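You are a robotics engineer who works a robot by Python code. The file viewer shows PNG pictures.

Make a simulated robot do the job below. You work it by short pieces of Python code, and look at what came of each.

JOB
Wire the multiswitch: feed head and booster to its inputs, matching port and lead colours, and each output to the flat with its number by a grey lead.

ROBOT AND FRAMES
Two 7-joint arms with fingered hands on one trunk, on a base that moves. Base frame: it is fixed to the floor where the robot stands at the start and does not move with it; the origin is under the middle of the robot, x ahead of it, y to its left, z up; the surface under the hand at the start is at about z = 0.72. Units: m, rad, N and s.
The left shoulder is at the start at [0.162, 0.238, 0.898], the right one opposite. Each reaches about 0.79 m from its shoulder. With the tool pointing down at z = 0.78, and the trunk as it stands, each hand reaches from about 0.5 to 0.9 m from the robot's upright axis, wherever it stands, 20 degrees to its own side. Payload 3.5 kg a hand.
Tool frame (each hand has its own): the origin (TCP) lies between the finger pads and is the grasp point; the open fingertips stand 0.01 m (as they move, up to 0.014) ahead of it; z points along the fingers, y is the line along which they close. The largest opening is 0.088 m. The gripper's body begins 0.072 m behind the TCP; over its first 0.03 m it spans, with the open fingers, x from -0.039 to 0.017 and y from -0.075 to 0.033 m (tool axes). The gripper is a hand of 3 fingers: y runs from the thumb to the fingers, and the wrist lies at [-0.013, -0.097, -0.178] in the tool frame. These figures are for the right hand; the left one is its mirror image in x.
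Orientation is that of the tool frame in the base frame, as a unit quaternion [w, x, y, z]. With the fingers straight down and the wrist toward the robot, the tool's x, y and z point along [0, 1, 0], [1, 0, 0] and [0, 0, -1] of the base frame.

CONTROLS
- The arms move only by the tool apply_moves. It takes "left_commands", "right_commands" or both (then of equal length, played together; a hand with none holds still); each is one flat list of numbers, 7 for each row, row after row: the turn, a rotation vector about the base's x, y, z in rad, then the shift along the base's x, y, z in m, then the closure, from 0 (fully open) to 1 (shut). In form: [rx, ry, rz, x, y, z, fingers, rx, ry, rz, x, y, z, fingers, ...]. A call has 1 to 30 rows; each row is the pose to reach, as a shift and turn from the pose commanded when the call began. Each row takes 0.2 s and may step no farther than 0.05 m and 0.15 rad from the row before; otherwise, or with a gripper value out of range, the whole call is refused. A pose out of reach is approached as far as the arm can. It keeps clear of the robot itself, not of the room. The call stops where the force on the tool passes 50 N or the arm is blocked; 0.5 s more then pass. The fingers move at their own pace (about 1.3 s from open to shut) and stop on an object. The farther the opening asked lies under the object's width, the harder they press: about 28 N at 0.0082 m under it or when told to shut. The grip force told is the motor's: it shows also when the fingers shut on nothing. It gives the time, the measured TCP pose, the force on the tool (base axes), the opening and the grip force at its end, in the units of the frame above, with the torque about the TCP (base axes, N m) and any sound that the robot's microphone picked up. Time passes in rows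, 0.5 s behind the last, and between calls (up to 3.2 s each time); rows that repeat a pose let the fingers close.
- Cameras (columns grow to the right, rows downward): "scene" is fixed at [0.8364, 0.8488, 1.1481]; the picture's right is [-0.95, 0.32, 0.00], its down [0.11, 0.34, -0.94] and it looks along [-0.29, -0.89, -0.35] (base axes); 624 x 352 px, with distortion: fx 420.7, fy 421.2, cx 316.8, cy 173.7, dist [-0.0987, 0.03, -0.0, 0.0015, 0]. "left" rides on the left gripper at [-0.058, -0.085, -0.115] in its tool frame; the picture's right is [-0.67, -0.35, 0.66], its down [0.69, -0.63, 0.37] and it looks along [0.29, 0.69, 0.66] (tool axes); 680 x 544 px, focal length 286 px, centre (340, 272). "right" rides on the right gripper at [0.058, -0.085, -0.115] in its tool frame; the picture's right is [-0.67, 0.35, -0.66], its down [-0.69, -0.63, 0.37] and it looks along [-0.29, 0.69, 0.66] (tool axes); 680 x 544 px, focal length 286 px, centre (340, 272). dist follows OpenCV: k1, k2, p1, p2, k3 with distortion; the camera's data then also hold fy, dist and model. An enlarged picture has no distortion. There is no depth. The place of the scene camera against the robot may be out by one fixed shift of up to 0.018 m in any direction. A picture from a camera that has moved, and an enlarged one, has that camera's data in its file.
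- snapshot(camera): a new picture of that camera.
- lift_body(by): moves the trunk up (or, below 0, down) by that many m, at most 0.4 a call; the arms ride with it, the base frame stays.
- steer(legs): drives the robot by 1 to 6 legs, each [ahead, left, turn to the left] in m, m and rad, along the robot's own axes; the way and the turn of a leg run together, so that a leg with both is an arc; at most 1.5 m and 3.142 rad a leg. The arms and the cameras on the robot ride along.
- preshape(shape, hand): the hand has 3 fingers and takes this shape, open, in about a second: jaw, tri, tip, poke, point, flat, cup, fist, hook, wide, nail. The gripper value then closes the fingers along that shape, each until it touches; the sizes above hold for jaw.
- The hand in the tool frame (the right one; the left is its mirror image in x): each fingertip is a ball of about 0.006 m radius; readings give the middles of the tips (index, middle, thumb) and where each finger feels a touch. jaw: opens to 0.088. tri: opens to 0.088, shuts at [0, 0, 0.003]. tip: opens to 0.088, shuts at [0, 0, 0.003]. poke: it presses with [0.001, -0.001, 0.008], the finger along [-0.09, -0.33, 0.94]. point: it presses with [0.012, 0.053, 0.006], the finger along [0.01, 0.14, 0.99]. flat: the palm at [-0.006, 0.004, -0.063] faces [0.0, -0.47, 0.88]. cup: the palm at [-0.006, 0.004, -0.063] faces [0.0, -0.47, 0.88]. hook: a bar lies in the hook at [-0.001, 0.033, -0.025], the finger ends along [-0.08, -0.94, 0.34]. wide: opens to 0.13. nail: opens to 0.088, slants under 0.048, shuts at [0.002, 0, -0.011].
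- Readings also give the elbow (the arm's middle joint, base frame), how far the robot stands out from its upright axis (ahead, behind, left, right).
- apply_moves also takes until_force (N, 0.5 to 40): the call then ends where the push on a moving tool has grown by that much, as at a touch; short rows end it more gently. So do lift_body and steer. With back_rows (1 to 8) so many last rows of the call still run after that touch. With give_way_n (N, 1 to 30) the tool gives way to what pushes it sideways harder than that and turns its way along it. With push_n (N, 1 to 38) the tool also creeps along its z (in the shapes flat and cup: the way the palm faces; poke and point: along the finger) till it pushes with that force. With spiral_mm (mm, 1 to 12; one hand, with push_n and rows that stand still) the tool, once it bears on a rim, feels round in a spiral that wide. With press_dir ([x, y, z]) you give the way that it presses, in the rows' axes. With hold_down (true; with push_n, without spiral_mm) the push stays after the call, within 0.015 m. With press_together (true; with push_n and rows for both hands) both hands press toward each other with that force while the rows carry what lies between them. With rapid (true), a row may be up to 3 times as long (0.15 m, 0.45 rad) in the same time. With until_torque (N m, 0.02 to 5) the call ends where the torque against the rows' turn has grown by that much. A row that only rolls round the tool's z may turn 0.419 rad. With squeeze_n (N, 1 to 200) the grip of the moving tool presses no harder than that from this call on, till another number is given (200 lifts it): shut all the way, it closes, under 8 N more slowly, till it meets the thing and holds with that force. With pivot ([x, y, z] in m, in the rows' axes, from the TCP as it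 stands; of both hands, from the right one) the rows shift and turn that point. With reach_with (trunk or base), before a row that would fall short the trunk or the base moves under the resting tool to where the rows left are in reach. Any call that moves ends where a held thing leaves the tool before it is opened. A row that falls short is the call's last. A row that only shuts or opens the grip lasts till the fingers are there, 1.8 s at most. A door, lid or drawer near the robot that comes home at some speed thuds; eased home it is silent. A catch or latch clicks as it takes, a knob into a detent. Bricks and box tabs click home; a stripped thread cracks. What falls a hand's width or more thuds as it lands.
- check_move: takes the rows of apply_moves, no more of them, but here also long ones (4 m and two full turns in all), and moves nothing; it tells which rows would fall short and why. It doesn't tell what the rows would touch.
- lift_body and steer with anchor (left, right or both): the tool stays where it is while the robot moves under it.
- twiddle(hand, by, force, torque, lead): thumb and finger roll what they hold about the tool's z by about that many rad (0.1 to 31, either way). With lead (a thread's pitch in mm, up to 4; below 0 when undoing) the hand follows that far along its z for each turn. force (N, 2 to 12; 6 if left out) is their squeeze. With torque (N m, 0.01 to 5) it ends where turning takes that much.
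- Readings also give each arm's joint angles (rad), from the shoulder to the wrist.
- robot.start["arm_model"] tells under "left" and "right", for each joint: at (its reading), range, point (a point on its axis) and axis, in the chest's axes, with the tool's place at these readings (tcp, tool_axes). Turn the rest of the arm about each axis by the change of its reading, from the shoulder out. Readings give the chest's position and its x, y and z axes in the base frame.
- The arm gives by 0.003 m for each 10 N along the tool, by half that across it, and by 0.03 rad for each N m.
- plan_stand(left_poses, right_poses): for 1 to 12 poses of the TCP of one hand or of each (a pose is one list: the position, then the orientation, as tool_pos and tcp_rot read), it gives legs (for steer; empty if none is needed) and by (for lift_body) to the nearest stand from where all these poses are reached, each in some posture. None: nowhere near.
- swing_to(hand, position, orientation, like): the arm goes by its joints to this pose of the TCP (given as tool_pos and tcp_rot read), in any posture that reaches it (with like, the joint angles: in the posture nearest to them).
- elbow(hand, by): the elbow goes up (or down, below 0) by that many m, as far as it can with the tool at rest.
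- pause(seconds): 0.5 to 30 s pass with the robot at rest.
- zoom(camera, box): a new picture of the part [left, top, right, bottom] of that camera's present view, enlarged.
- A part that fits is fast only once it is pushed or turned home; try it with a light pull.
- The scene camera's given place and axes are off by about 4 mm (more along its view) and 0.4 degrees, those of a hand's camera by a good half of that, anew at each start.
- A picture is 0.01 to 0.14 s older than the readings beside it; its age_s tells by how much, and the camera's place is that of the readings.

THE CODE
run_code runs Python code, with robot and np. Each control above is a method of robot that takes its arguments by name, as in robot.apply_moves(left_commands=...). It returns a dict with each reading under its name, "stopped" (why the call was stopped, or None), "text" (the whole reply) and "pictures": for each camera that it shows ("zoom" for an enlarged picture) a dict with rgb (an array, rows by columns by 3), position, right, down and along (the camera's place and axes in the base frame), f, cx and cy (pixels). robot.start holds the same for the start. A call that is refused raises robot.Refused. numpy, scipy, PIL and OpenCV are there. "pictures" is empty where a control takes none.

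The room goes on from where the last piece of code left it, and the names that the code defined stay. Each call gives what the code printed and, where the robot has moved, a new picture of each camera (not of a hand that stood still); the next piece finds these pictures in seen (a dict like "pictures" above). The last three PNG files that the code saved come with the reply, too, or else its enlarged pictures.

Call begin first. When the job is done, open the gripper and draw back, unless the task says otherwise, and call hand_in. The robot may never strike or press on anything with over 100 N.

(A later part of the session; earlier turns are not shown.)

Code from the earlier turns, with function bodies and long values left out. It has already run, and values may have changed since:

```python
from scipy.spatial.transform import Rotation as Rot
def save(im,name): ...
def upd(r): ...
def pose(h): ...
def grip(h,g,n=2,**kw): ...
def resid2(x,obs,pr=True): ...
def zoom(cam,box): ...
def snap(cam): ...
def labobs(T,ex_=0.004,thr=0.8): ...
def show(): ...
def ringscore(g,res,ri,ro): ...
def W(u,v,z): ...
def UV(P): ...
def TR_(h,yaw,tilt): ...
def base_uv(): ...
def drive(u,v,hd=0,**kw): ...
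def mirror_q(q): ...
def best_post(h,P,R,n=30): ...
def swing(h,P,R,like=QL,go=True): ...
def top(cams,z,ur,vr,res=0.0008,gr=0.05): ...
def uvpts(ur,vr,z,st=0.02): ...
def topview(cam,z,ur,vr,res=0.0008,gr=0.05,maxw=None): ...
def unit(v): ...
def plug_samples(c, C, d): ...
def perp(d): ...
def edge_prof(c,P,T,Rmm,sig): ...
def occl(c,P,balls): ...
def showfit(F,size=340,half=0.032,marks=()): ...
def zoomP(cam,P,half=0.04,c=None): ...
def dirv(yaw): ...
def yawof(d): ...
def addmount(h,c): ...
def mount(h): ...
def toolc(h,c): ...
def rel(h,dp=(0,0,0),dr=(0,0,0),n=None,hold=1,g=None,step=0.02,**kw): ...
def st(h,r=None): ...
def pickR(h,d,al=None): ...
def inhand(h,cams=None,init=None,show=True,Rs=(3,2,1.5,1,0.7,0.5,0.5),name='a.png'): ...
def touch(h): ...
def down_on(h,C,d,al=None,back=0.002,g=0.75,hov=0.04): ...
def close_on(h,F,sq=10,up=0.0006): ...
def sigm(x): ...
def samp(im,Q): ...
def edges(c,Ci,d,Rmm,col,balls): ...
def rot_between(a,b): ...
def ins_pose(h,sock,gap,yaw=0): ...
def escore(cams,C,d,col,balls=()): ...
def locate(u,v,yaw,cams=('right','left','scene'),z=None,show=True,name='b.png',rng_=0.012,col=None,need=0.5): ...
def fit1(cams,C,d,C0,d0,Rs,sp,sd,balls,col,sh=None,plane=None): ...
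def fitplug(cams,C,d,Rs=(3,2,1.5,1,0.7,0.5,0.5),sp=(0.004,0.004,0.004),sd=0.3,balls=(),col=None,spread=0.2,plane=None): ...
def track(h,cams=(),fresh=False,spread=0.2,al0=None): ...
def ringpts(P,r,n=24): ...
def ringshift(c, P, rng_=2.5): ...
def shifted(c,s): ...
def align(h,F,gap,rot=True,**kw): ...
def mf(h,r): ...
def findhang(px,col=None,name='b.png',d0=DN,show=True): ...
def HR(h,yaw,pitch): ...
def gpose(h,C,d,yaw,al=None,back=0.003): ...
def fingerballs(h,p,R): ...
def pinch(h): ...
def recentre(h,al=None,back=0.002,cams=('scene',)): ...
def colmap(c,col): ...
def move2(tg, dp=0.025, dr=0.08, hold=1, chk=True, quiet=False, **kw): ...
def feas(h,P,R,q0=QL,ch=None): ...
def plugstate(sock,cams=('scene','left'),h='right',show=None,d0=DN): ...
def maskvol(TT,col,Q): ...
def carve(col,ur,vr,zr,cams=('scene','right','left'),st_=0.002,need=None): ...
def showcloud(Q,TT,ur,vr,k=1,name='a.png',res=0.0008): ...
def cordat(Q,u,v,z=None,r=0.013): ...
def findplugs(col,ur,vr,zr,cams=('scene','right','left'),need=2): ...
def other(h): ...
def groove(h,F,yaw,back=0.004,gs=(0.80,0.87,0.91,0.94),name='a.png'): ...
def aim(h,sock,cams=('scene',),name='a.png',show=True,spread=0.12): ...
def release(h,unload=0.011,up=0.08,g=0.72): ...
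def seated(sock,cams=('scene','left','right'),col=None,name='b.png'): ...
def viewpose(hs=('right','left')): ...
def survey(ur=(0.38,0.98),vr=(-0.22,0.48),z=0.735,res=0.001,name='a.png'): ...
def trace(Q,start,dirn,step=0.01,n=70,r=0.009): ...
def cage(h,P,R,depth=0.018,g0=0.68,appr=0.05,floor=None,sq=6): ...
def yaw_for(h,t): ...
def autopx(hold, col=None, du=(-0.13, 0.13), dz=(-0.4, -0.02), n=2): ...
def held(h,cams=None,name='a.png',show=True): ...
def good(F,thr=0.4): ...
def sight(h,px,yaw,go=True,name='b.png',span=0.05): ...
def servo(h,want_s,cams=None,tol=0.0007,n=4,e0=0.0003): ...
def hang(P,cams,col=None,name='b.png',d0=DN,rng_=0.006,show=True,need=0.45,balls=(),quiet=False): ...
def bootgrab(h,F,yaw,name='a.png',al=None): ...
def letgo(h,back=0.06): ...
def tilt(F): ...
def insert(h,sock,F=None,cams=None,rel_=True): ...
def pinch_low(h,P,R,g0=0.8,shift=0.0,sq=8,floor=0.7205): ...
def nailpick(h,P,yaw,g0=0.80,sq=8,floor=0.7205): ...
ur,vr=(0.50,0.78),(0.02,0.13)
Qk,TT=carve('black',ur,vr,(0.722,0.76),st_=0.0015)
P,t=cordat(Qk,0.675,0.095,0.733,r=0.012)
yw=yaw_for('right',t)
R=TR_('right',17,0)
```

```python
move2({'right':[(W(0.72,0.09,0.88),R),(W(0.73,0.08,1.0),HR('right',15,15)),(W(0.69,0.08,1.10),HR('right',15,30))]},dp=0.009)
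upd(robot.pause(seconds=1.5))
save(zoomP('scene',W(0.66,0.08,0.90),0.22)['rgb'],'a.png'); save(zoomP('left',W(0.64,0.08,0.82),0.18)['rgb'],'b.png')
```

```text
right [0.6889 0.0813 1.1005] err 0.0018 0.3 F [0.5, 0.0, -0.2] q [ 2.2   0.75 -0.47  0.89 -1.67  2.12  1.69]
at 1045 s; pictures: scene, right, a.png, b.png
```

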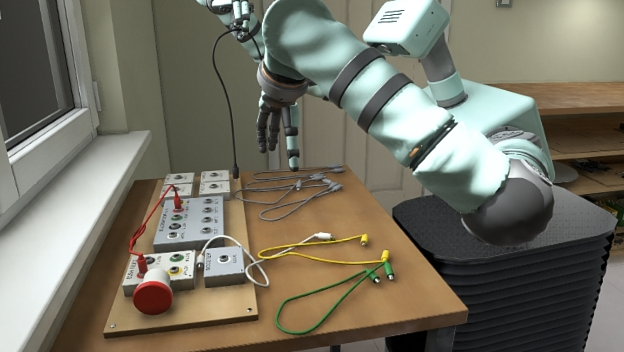

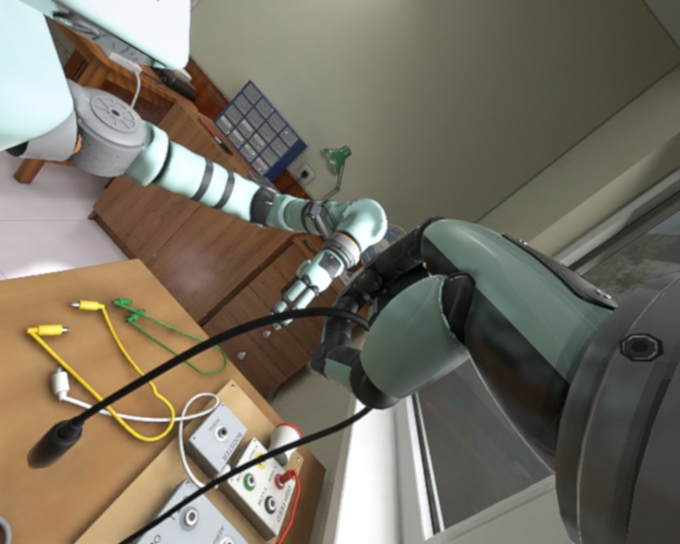

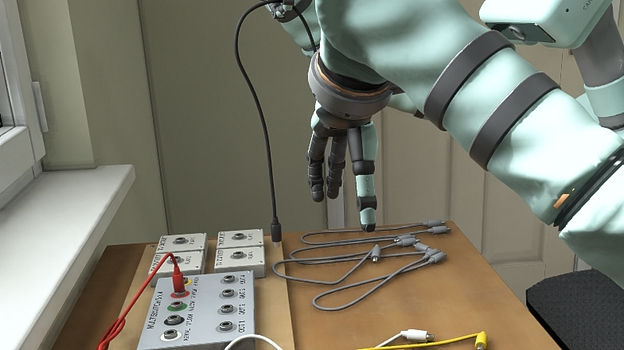

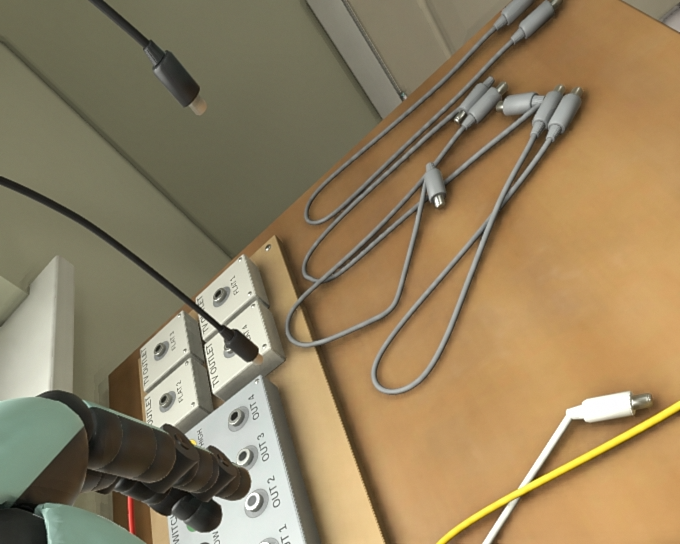

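```python
move2({'right':[(W(0.66,0.10,1.11),HR('right',40,30))]},dp=0.01,dr=0.05)
upd(robot.pause(seconds=2.5))
o=autopx('right',dz=(-0.36,-0.2),n=1)
save(zoomP('scene',W(0.66,0.1,0.90),0.22)['rgb'],'a.png'); save(zoomP('left',W(0.66,0.1,0.88),0.2)['rgb'],'b.png')
```

```text
right hand would fall short: row 9 (row 9: joint 6 at its end (1 is at the shoulder); short by 0.005 m and 0.07 rad; no clear posture reaches the last pose from here; it does with the base 0.1 m ahead and 0.0 to the left; it does with the tool turned by [0.489, -0.052, -0.192] rad about the base axes; with reach_with the robot looks for a place from which the rows are in reach)
right fingertips at the last pose, as now bent (base frame): [[0.667, 0.022, 1.12], [0.688, 0.01, 1.151], [0.672, 0.017, 1.117]]
Traceback (most recent call last):
  File "code113", line 1, in <module>
    move2({'right':[(W(0.66,0.10,1.11),HR('right',40,30))]},dp=0.01,dr=0.05)
    ~~~~~^^^^^^^^^^^^^^^^^^^^^^^^^^^^^^^^^^^^^^^^^^^^^^^^^^^^^^^^^^^^^^^^^^^
  File "code52", line 15, in move2
    if not t.startswith('every'): print(t); raise RuntimeError('unreachable')
                                            ^^^^^^^^^^^^^^^^^^^^^^^^^^^^^^^^^
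RuntimeError: unreachable
at 1049 s; pictures: scene
```

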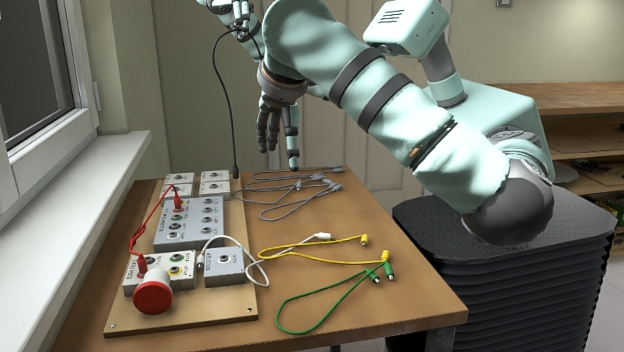

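```python
move2({'right':[(W(0.68,0.11,1.11),HR('right',25,42))]},dp=0.01,dr=0.05)
upd(robot.pause(seconds=2.5))
o=autopx('right',dz=(-0.36,-0.2),n=1)
save(zoomP('scene',W(0.66,0.1,0.90),0.22)['rgb'],'a.png'); save(zoomP('left',W(0.66,0.1,0.88),0.2)['rgb'],'b.png')
```

```text
right [0.6825 0.1103 1.11  ] err 0.0025 0.1 F [-0.1, -0.7, -0.5] q [ 2.17  0.64 -0.39  0.77 -1.54  2.12  1.59]
[([240.0, 176.0], 0.92)]
at 1056 s; pictures: scene, right, a.png, b.png
```

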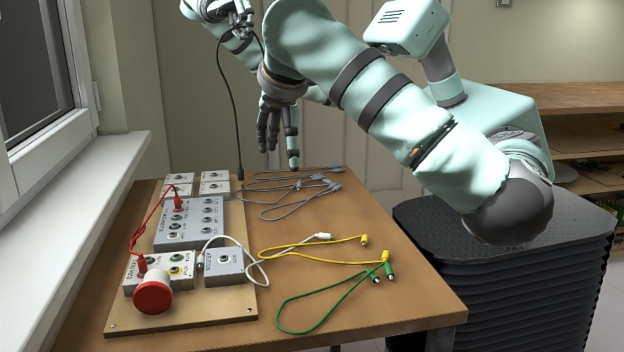

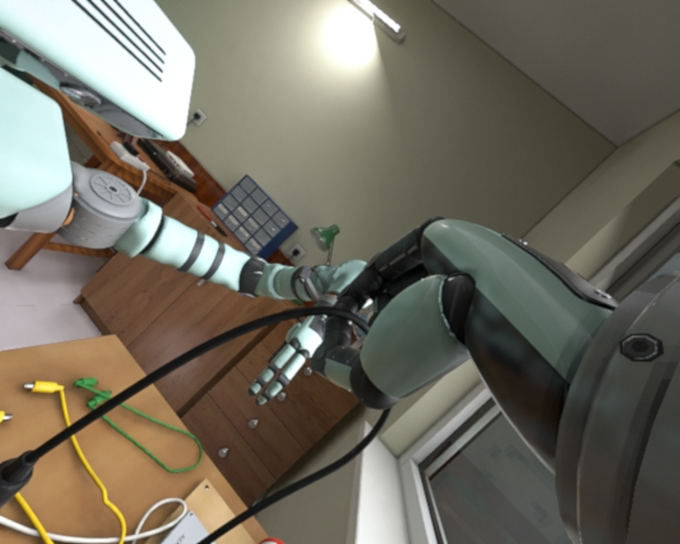

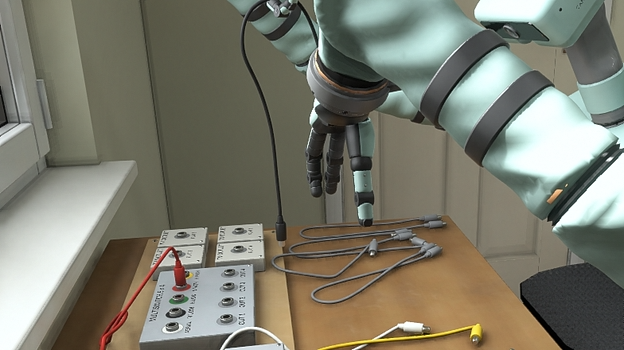

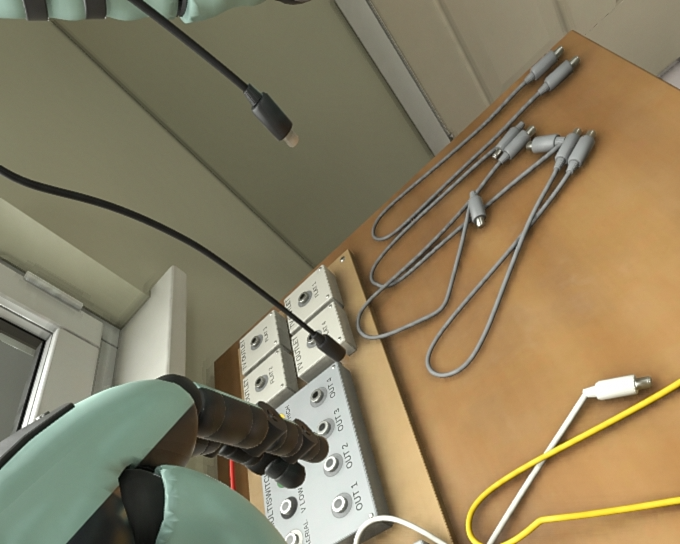

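```python
F=sight('left',o[0][0],-25,go=False)
print(UV(F['C']))
```

```text
hang [0.7125 0.1194 0.8372] lean [ -0.1 -19.2] [0.57]
hang [0.7124 0.1109 0.8347] lean [ 0.3 -0.2] [0.56 0.54]
[0.7124 0.1109 0.8347]
at 1060 s; pictures: b.png
```

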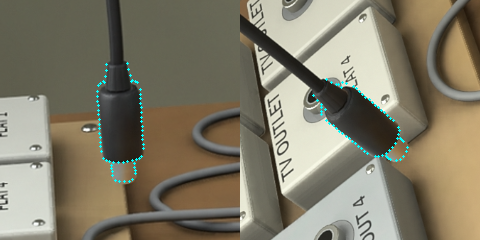

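```python
F=sight('left',o[0][0],-20)
F=bootgrab('left',F,-20)
```

```text
hang [0.7124 0.1204 0.8387] lean [ -0.1 -19.7] [0.56]
hang [0.7122 0.1127 0.8362] lean [-0.2 -0.9] [0.55 0.5 ]
  off [2.6 2.9 2. ] [0.51 0.61];  off [-0.3  0.9  2.1] [0.55 0.62];
  off [-1.4  1.4 -1.3] [0.53 0.62];  off [ 0.5 -2.2 -0.4] [0.49 0.62];  off [0.5 0.7 1.2] [0.54 0.59];
hang [0.713  0.1096 0.8338] lean [10.  12.9] [0.58 0.52]
held alpha 20 side -16 boot xy [-2.1  5.1] s 40.9 tips [-8.  9.  8.  4. -0. -5.] 6.1
at 1087 s; pictures: scene, left, b.png, a.png
```

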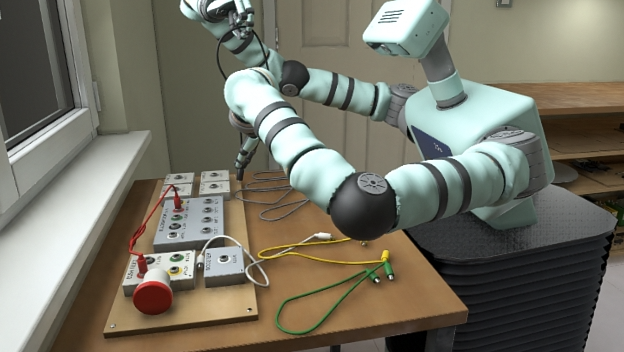

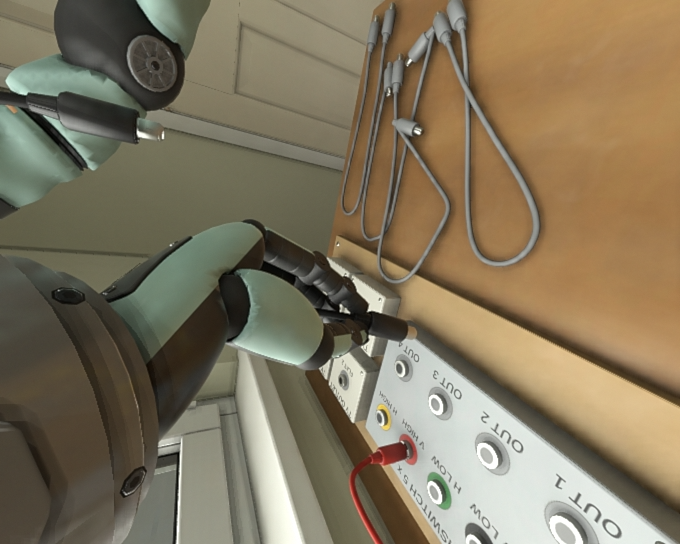

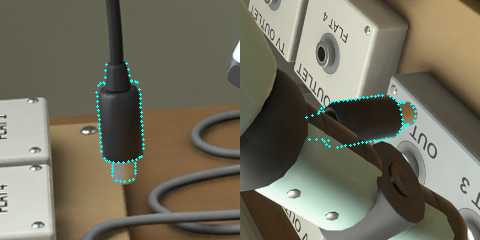

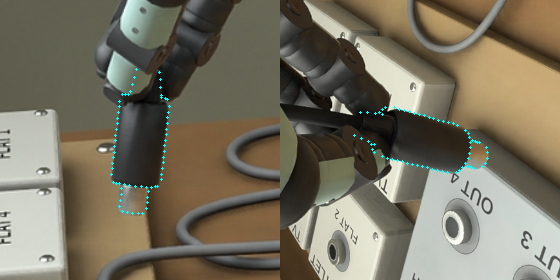

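```python
pl,Rl=pose('left')
P,R=ins_pose('left','m_black',0.025,yaw=20)
Rm=Rot.from_rotvec(Rot.from_matrix(R@Rl.T).as_rotvec()*0.4).as_matrix()@Rl
move2({'left':[(pl+[0,0.02,0.015],Rl),(W(0.78,0.16,0.86),Rm),(P+[0,0,0.02],R),(P,R)],
       'right':[(W(0.70,0.02,1.07),HR('right',15,30)),(W(0.73,-0.01,1.04),HR('right',0,15)),(W(0.76,-0.01,1.01),TR_('right',-15,5)),(W(0.76,-0.01,1.00),TR_('right',-15,5))]},dp=0.015,dr=0.06)
upd(robot.pause(seconds=1))
F=aim('left','m_black',('scene','right'),spread=0.2)
```

```text
left [0.846  0.1754 0.8279] err 0.0018 0.3 F [-0.4, 0.8, 0.2] q [ 1.68  0.78 -0.68  1.37 -2.14  1.16  2.34]
right [ 0.7605 -0.0074  0.9984] err 0.0031 0.3 F [0.4, 0.0, 0.7] q [ 2.14  0.96 -0.74  1.12 -2.05  2.06  1.9 ]
t 1094.5 tip-sock [-5.1  4.1 25.2] lean [-4.   2.2] alpha 23 side -19 [-9.9 -2.5 19.5] [0.8  0.88 0.57] [99, 23, 14]
at 1095 s; pictures: scene, right, left, a.png
```

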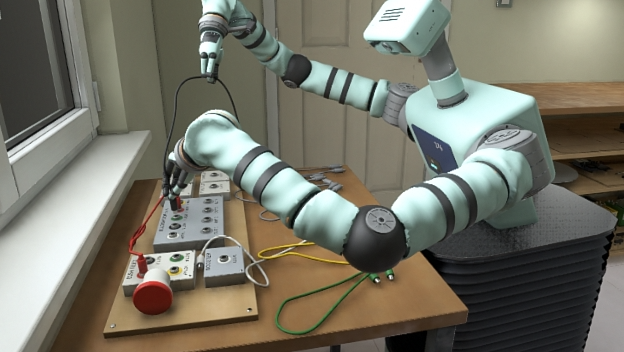

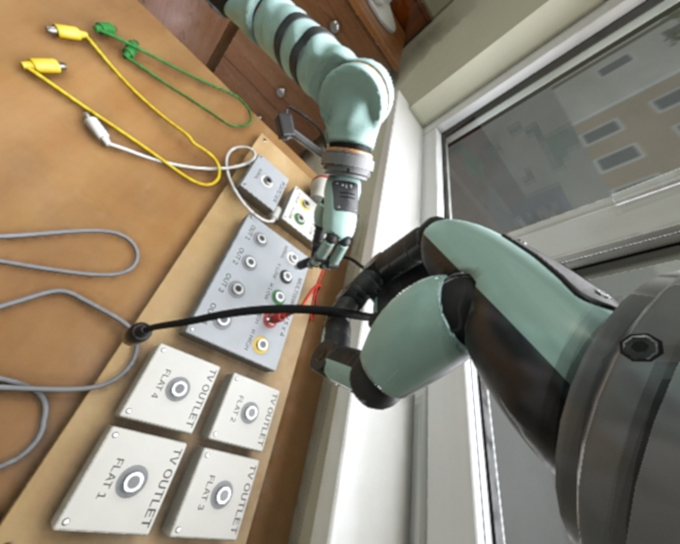

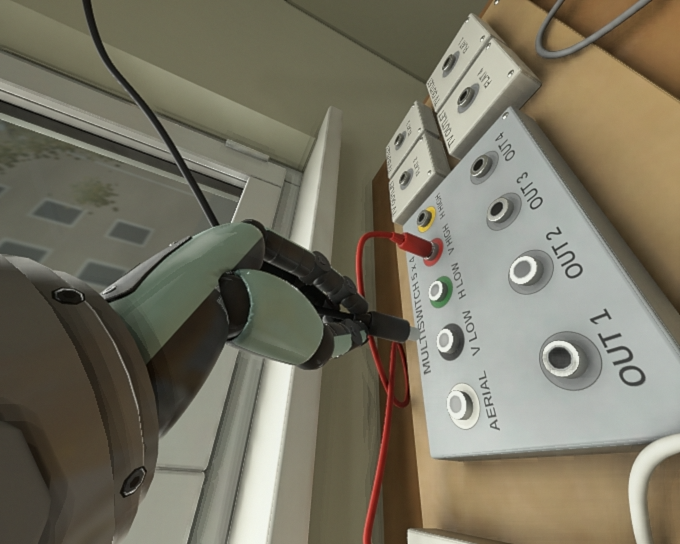

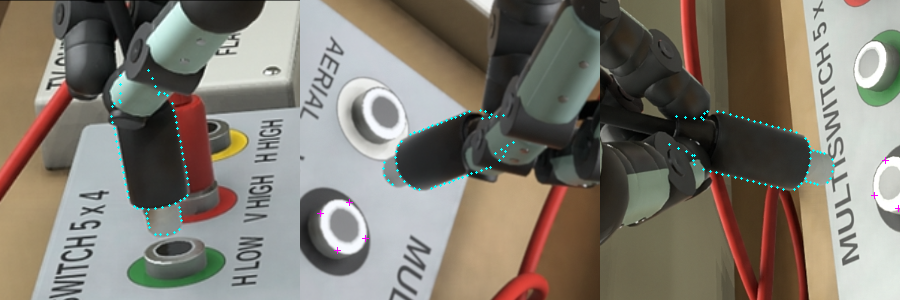

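```python
F=insert('left','m_black',F,rel_=False)
```

```text
t 1096.7 tip-sock [0.4 0.1 4.9] lean [-0.2  0.2] alpha 23 side -20 [-10.1  -2.8  18.7] [0.75 0.83 0.71] [99, 18, 14]
t 1100.0 tip-sock [ 0.1 -0.6 -2.2] lean [0.9 0.9] alpha 22 side -20 [-9.1 -2.3 17.4] [0.74 0.52 0.77] [99, 14, 16]
t 1102.0 tip-sock [ 0.2 -1.3 -3.4] lean [1.3 0.5] alpha 21 side -20 [-8.2 -1.2 16.7] [0.71 0.62 0.75] [99, 12, 14]
-1.0:2 -2.5:3 -4.5:5 -5.2:6 -7.1:8 -8.3:9 -9.2:11 -13.2:9* heard: snap -13.5:11 -13.2:14 [-0.4  0.1 14. ]
at 1106 s; pictures: scene, left, c.png
```

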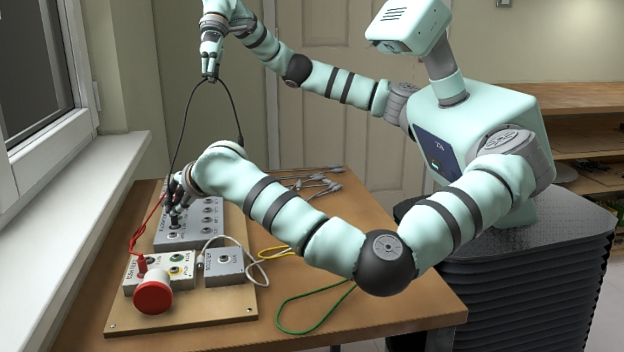

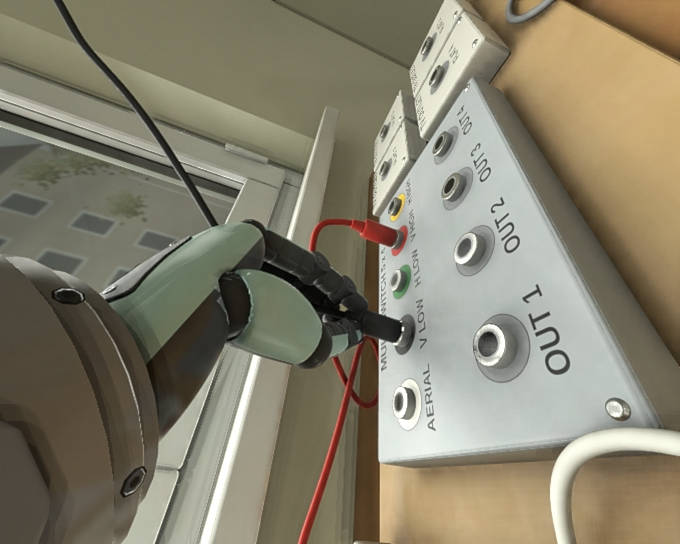

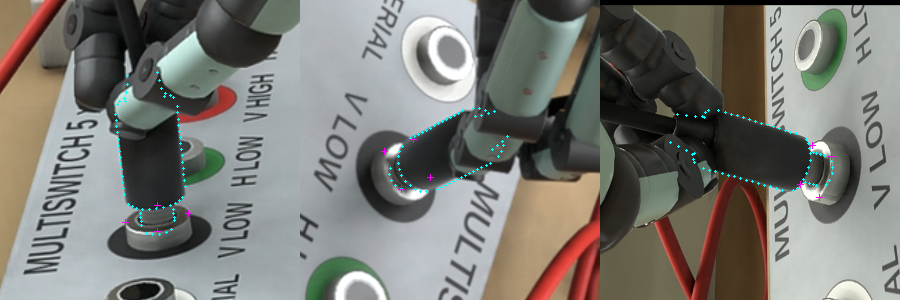

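```python
rel('right',W(0.0,0.02,-0.035)-W(0,0,0),step=0.01)
release('left',up=0.025)
r=rel('left',W(-0.06,0.02,0.03)-W(0,0,0),step=0.012,until_force=4); st('left',r)
seated('m_black')
```

```text
left [0.8488 0.1719 0.8184] F [0.6, -0.4, -0.7] T [0.03, -0.02, 0.01] w 0.0233 ff 0.1 tips [-0.0071, 0.0181, 0.0039] [0.0006, -0.0185, 0.0021]  
left [0.7891 0.1938 0.8458] F [0.5, 0.2, -0.2] T [-0.01, 0.0, -0.04] w 0.0242 ff 0.1 tips [-0.0071, 0.0181, 0.0039] [0.0006, -0.0185, 0.0021]  
hang [0.8475 0.17   0.774 ] lean [1.  0.2] [0.7  0.65 0.69]
m_black gap -0.2
at 1117 s; pictures: scene, right, left, b.png
```

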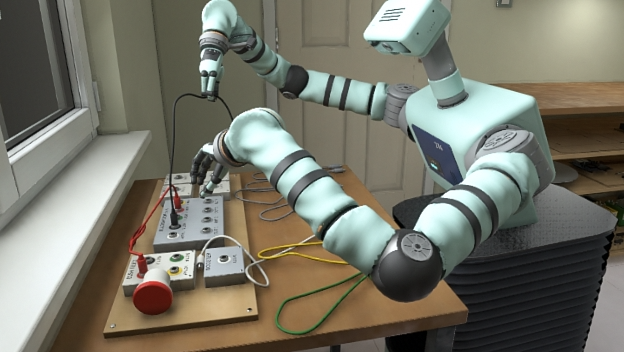

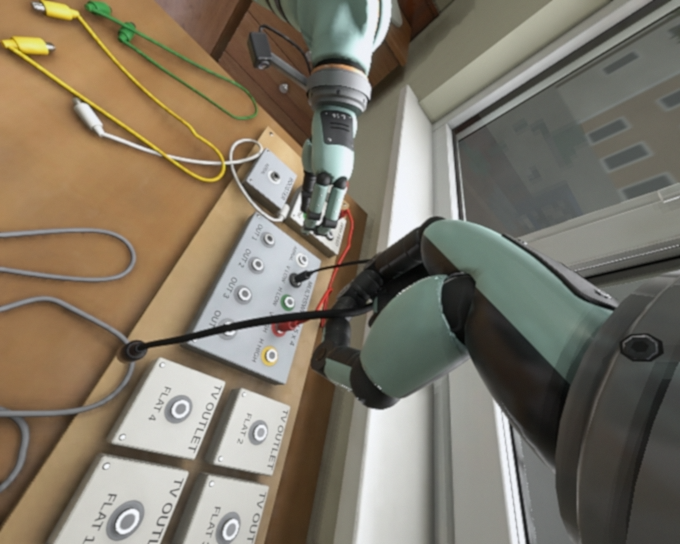

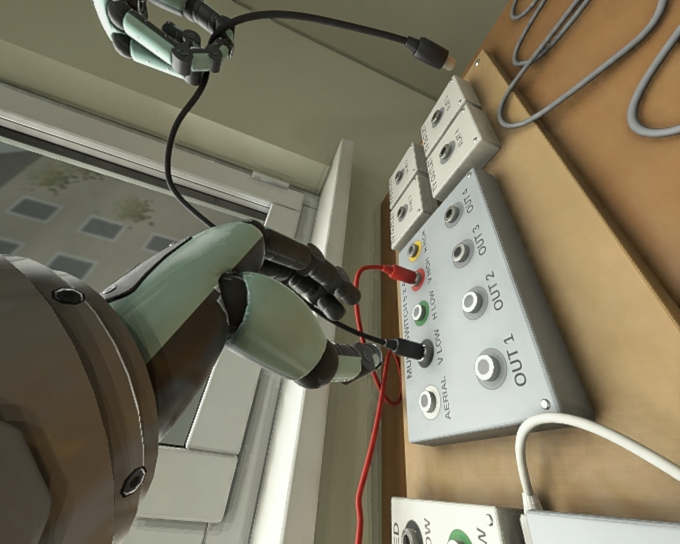

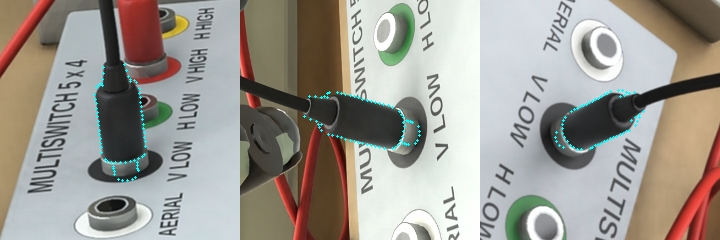

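```python
move2({'left':[(W(0.66,0.25,0.89),TR_('left',0,25))]},dp=0.03,quiet=True)
move2({'right':[(W(0.79,0.09,0.97),HR('right',-15,40))]},dp=0.015,dr=0.06)
upd(robot.pause(seconds=2))
o=autopx('right',dz=(-0.17,-0.04),n=1)
F=sight('left',o[0][0],0)
```

```text
right [0.7878 0.0913 0.9692] err 0.0027 0.3 F [0.2, -0.5, 0.0] q [ 1.67  0.68 -0.2   1.31 -1.87  1.46  2.17]
[([227.0, 176.0], 0.93)]
hang [0.7416 0.0889 0.8272] lean [ 0.2 -1. ] [0.68]
hang [0.7417 0.0749 0.8222] lean [-0.4 -0.1] [0.71 0.62 0.58]
at 1127 s; pictures: scene, right, left, b.png
```

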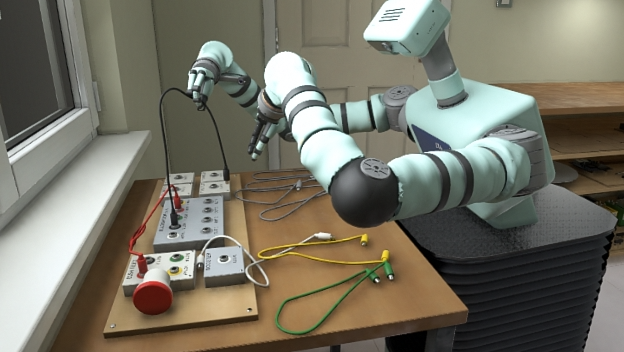

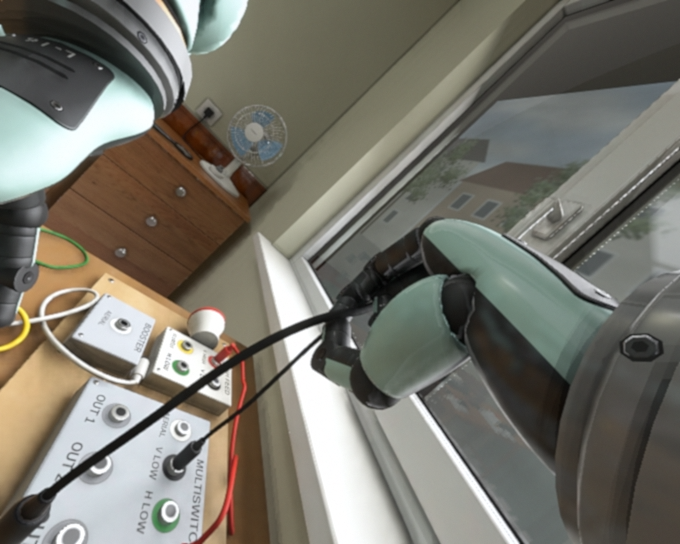

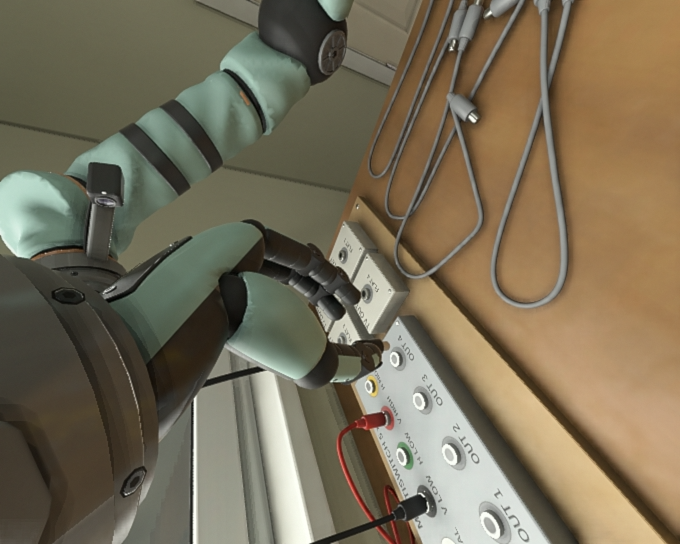

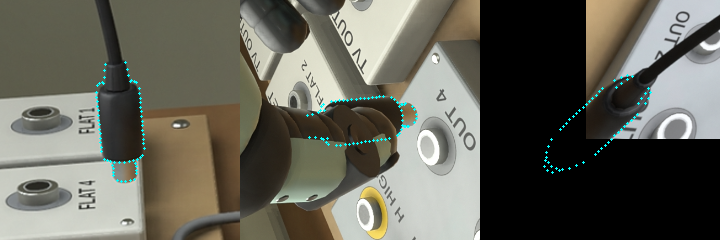

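```python
F=bootgrab('left',F,0)
```

```text
off [-0.5  1.5  1.6] [0.62 0.73 0.11];  off [ 0.3 -0.5 -0.4] [0.62 0.77 0.02];
  off [ 1.  -3.3 -0.3] [0.61 0.76 0.04];  off [-0.1  2.8  0.6] [0.6  0.65 0.12];  off [-1.   0.2 -0.4] [0.62 0.72 0.12];
hang [0.7432 0.0776 0.8227] lean [ 2.9 16.7] [0.85 0.65 0.08]
held alpha 22 side -17 boot xy [-2.1  3.6] s 39.1 tips [-8.  7.  7.  5.  2. -6.] 5.7
at 1143 s; pictures: scene, left, a.png
```

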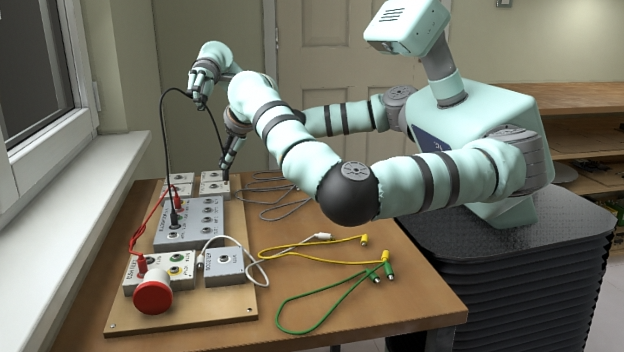

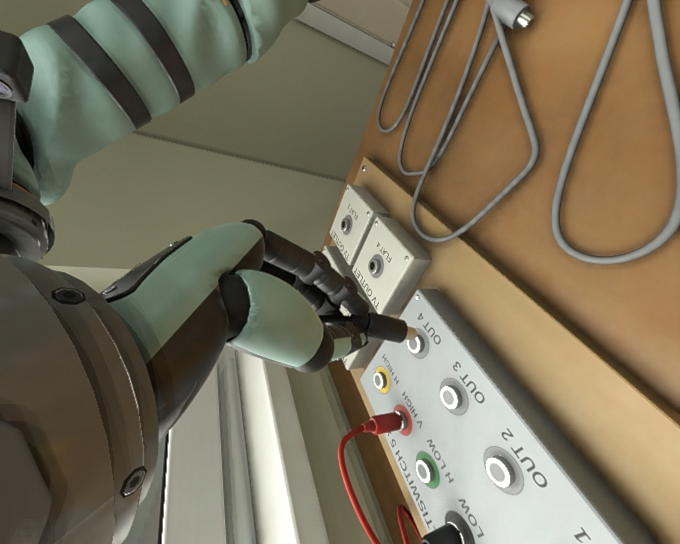

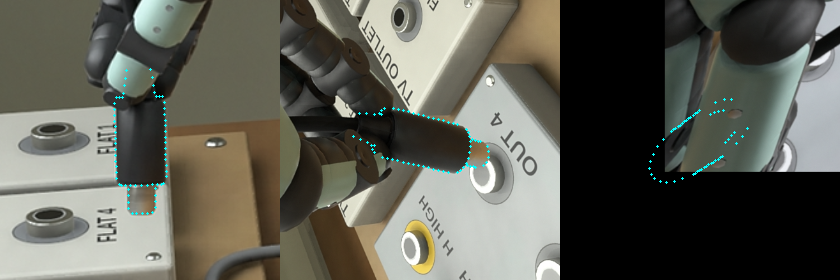

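```python
P,R=ins_pose('left','d_black',0.025,yaw=20)
pl,Rl=pose('left')
def slerp(R0,R1,t): return Rot.from_rotvec(Rot.from_matrix(R1@R0.T).as_rotvec()*t).as_matrix()@R0
move2({'left':[(W(0.745,0.10,0.875),Rl),(W(0.77,0.19,0.88),slerp(Rl,R,0.5)),(W(0.825,0.245,0.885),R)],
       'right':[(W(0.79,0.07,0.97),HR('right',-15,40)),(W(0.82,0.125,0.96),HR('right',-25,45)),(W(0.875,0.165,0.95),HR('right',-30,45))]},dp=0.012,dr=0.06)
upd(robot.pause(seconds=0.5))
save(zoomP('scene',W(0.86,0.2,0.87),0.16)['rgb'],'a.png')
```

```text
left [0.8241 0.245  0.8852] err 0.0010 0.2 F [0.2, 0.6, -0.1] q [ 1.66  0.97 -0.58  1.51 -2.06  1.26  2.3 ]
right [0.8748 0.1678 0.951 ] err 0.0029 0.3 F [-0.2, 0.5, 0.2] q [ 1.75  0.44 -0.21  1.06 -2.08  1.09  2.3 ]
at 1148 s; pictures: scene, right, left, a.png
```

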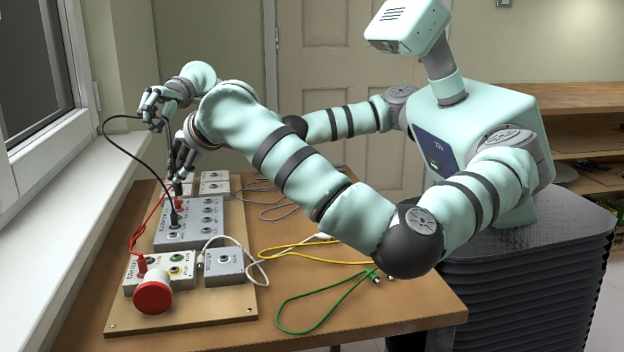

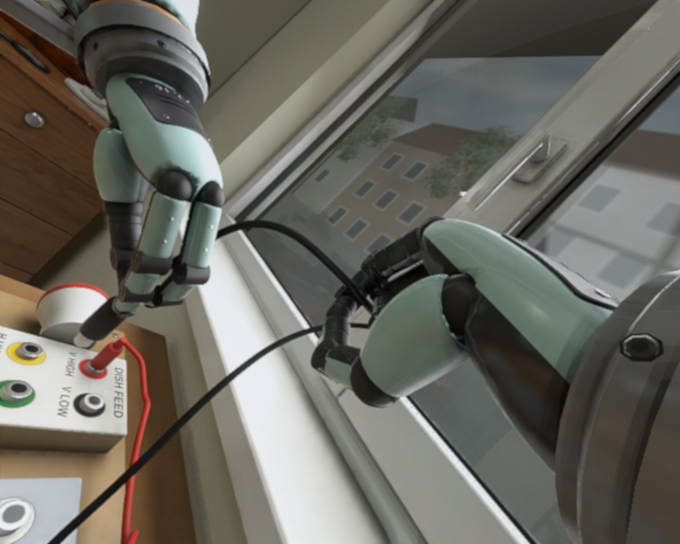

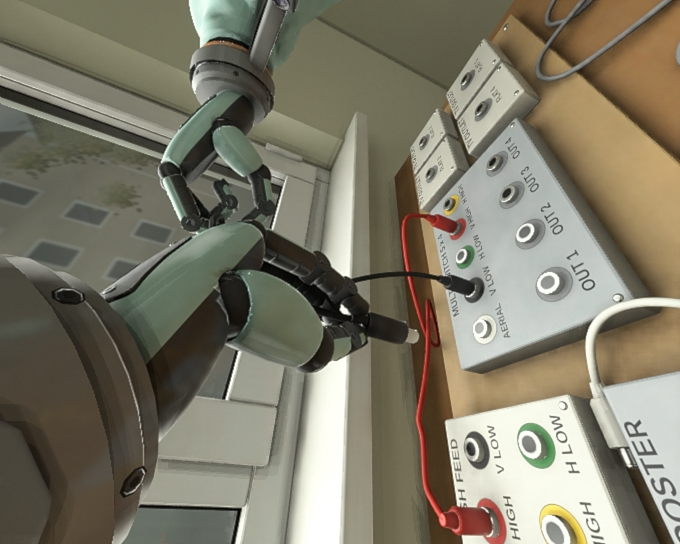

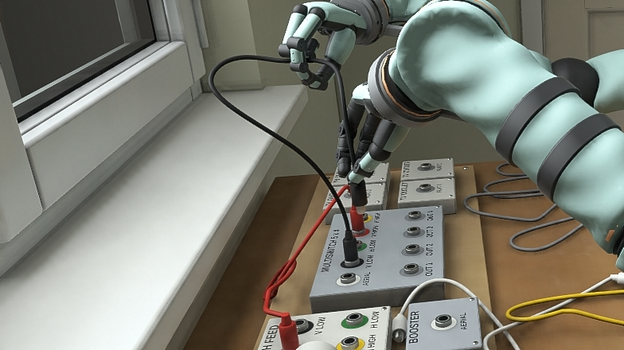

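```python
grip('right',0.45,3,squeeze_n=200); p,R_=pose('right'); rel('right',-R_[:,2]*0.07,step=0.015)
move2({'right':[(W(0.80,0.07,0.97),TR_('right',-15,10))]},dp=0.03,quiet=True)
held('left',('right',),show=False)
P,R=ins_pose('left','d_black',0.025,yaw=20)
move2({'left':[(P+[0,0,0.03],R),(P,R)]},dp=0.015,dr=0.06)
upd(robot.pause(seconds=1))
F=aim('left','d_black',('scene','right'),spread=0.2)
```

```text
hang [0.8213 0.2427 0.8663] lean [-6.3  5.1] [0.82 0.62 0.55]
held alpha 26 side -23 boot xy [-3.9  1.7] s 36.7 tips [-8.  8.  7.  5.  2. -6.] 6.0
left [0.882  0.292  0.8257] err 0.0014 0.2 F [-0.3, -0.2, -1.0] q [ 1.49  0.9  -0.46  1.31 -1.92  1.04  2.02]
t 1159.2 tip-sock [ 0.  -1.5 24.6] lean [-0.7 -0.9] alpha 27 side -23 [-10.1  -4.5  16.9] [0.65 0.64 0.68] [99, 23, 18]
at 1159 s; pictures: scene, right, left, a.png
```

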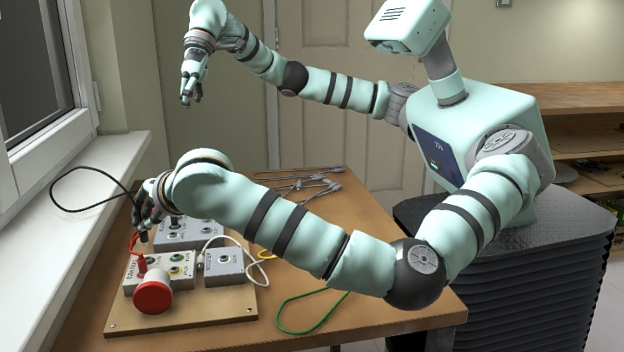

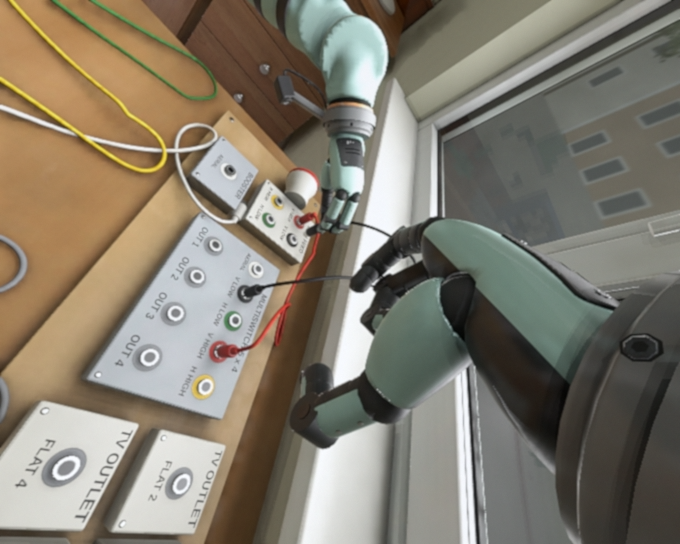

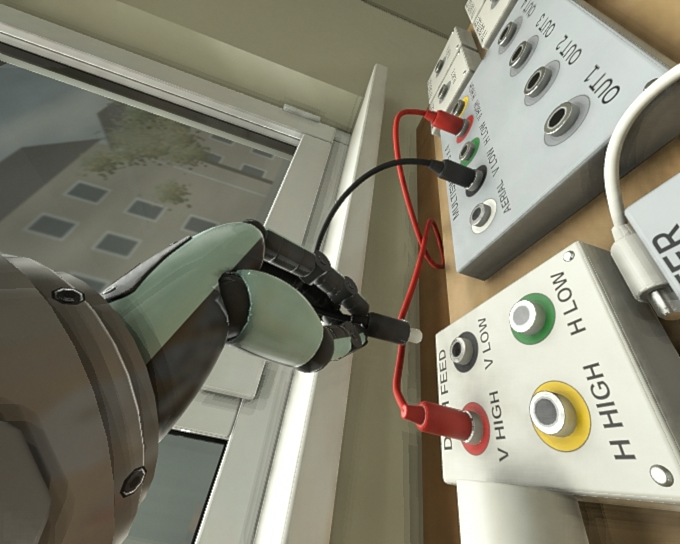

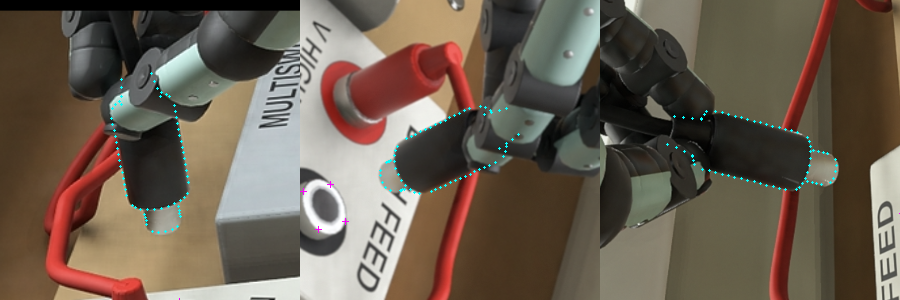

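```python
F=insert('left','d_black',F,rel_=False)
```

```text
t 1161.0 tip-sock [-1.3 -0.7  5.5] lean [-0.5 -0.6] alpha 27 side -23 [-10.   -4.5  17. ] [0.78 0.76 0.75] [99, 18, 17]
t 1161.6 tip-sock [0.5 0.6 2.7] lean [-0.5 -0.6] alpha 27 side -23 [-10.3  -5.   16.1] [0.79 0.76 0.72] [99, 18, 14]
t 1162.2 tip-sock [0.4 0.6 2.8] lean [-0.5 -0.5] alpha 27 side -23 [-10.3  -5.1  16. ] [0.8  0.77 0.71] [99, 17, 15]
t 1164.8 tip-sock [-0.7 -0.5 -2.5] lean [-1.6  1.4] alpha 27 side -25 [-8.8 -3.1 17.1] [0.73 0.51 0.78] [99, 15, 11]
t 1166.2 tip-sock [ 0.  -2.  -4.1] lean [ 0.4 -0.1] alpha 26 side -23 [-8.6 -2.9 15.3] [0.64 0.37 0.67] [99, 13, 13]
0.6:2 -1.3:3 -2.6:4 -2.6:6 -5.3:7 -6.9:9 -7.1:11 -11.2:9* heard: snap -11.5:10 -10.6:14 [ 0.6 -0.3 14.1]
at 1170 s; pictures: scene, left, c.png
```

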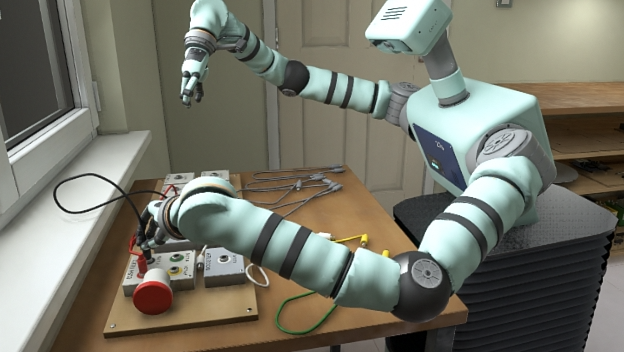

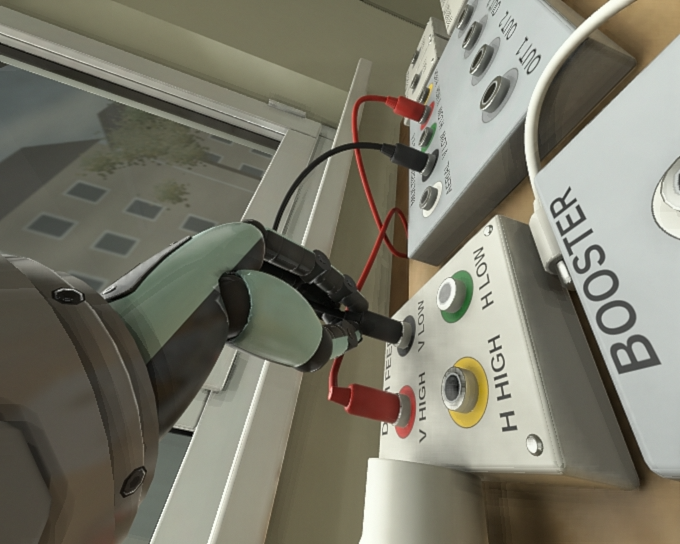

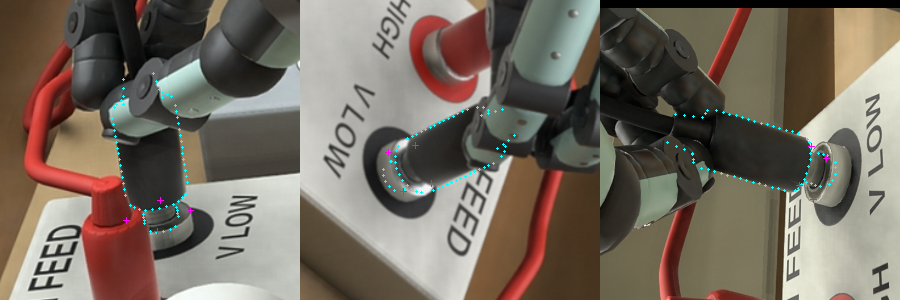

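```python
release('left',up=0.025,g=0.76)
r=rel('left',W(-0.06,0.0,0.035)-W(0,0,0),step=0.012,until_force=4); st('left',r)
seated('d_black')
viewpose()
survey((0.39,0.99),(-0.05,0.47),0.735)
```

```text
left [0.8825 0.2925 0.8162] F [0.1, -0.2, 0.3] T [0.02, -0.01, -0.01] w 0.0208 ff 0.0 tips [-0.0064, 0.0162, 0.0036] [0.0002, -0.017, 0.0033]  
left [0.8225 0.2933 0.8503] F [-0.5, 0.2, 0.6] T [0.0, 0.01, 0.02] w 0.0207 ff 0.1 tips [-0.0064, 0.0162, 0.0036] [0.0002, -0.017, 0.0033]  
hang [0.882  0.288  0.7728] lean [2.  1.2] [0.54 0.56 0.52]
d_black gap -1.4
at 1190 s; pictures: scene, right, left, b.png, a.png
```

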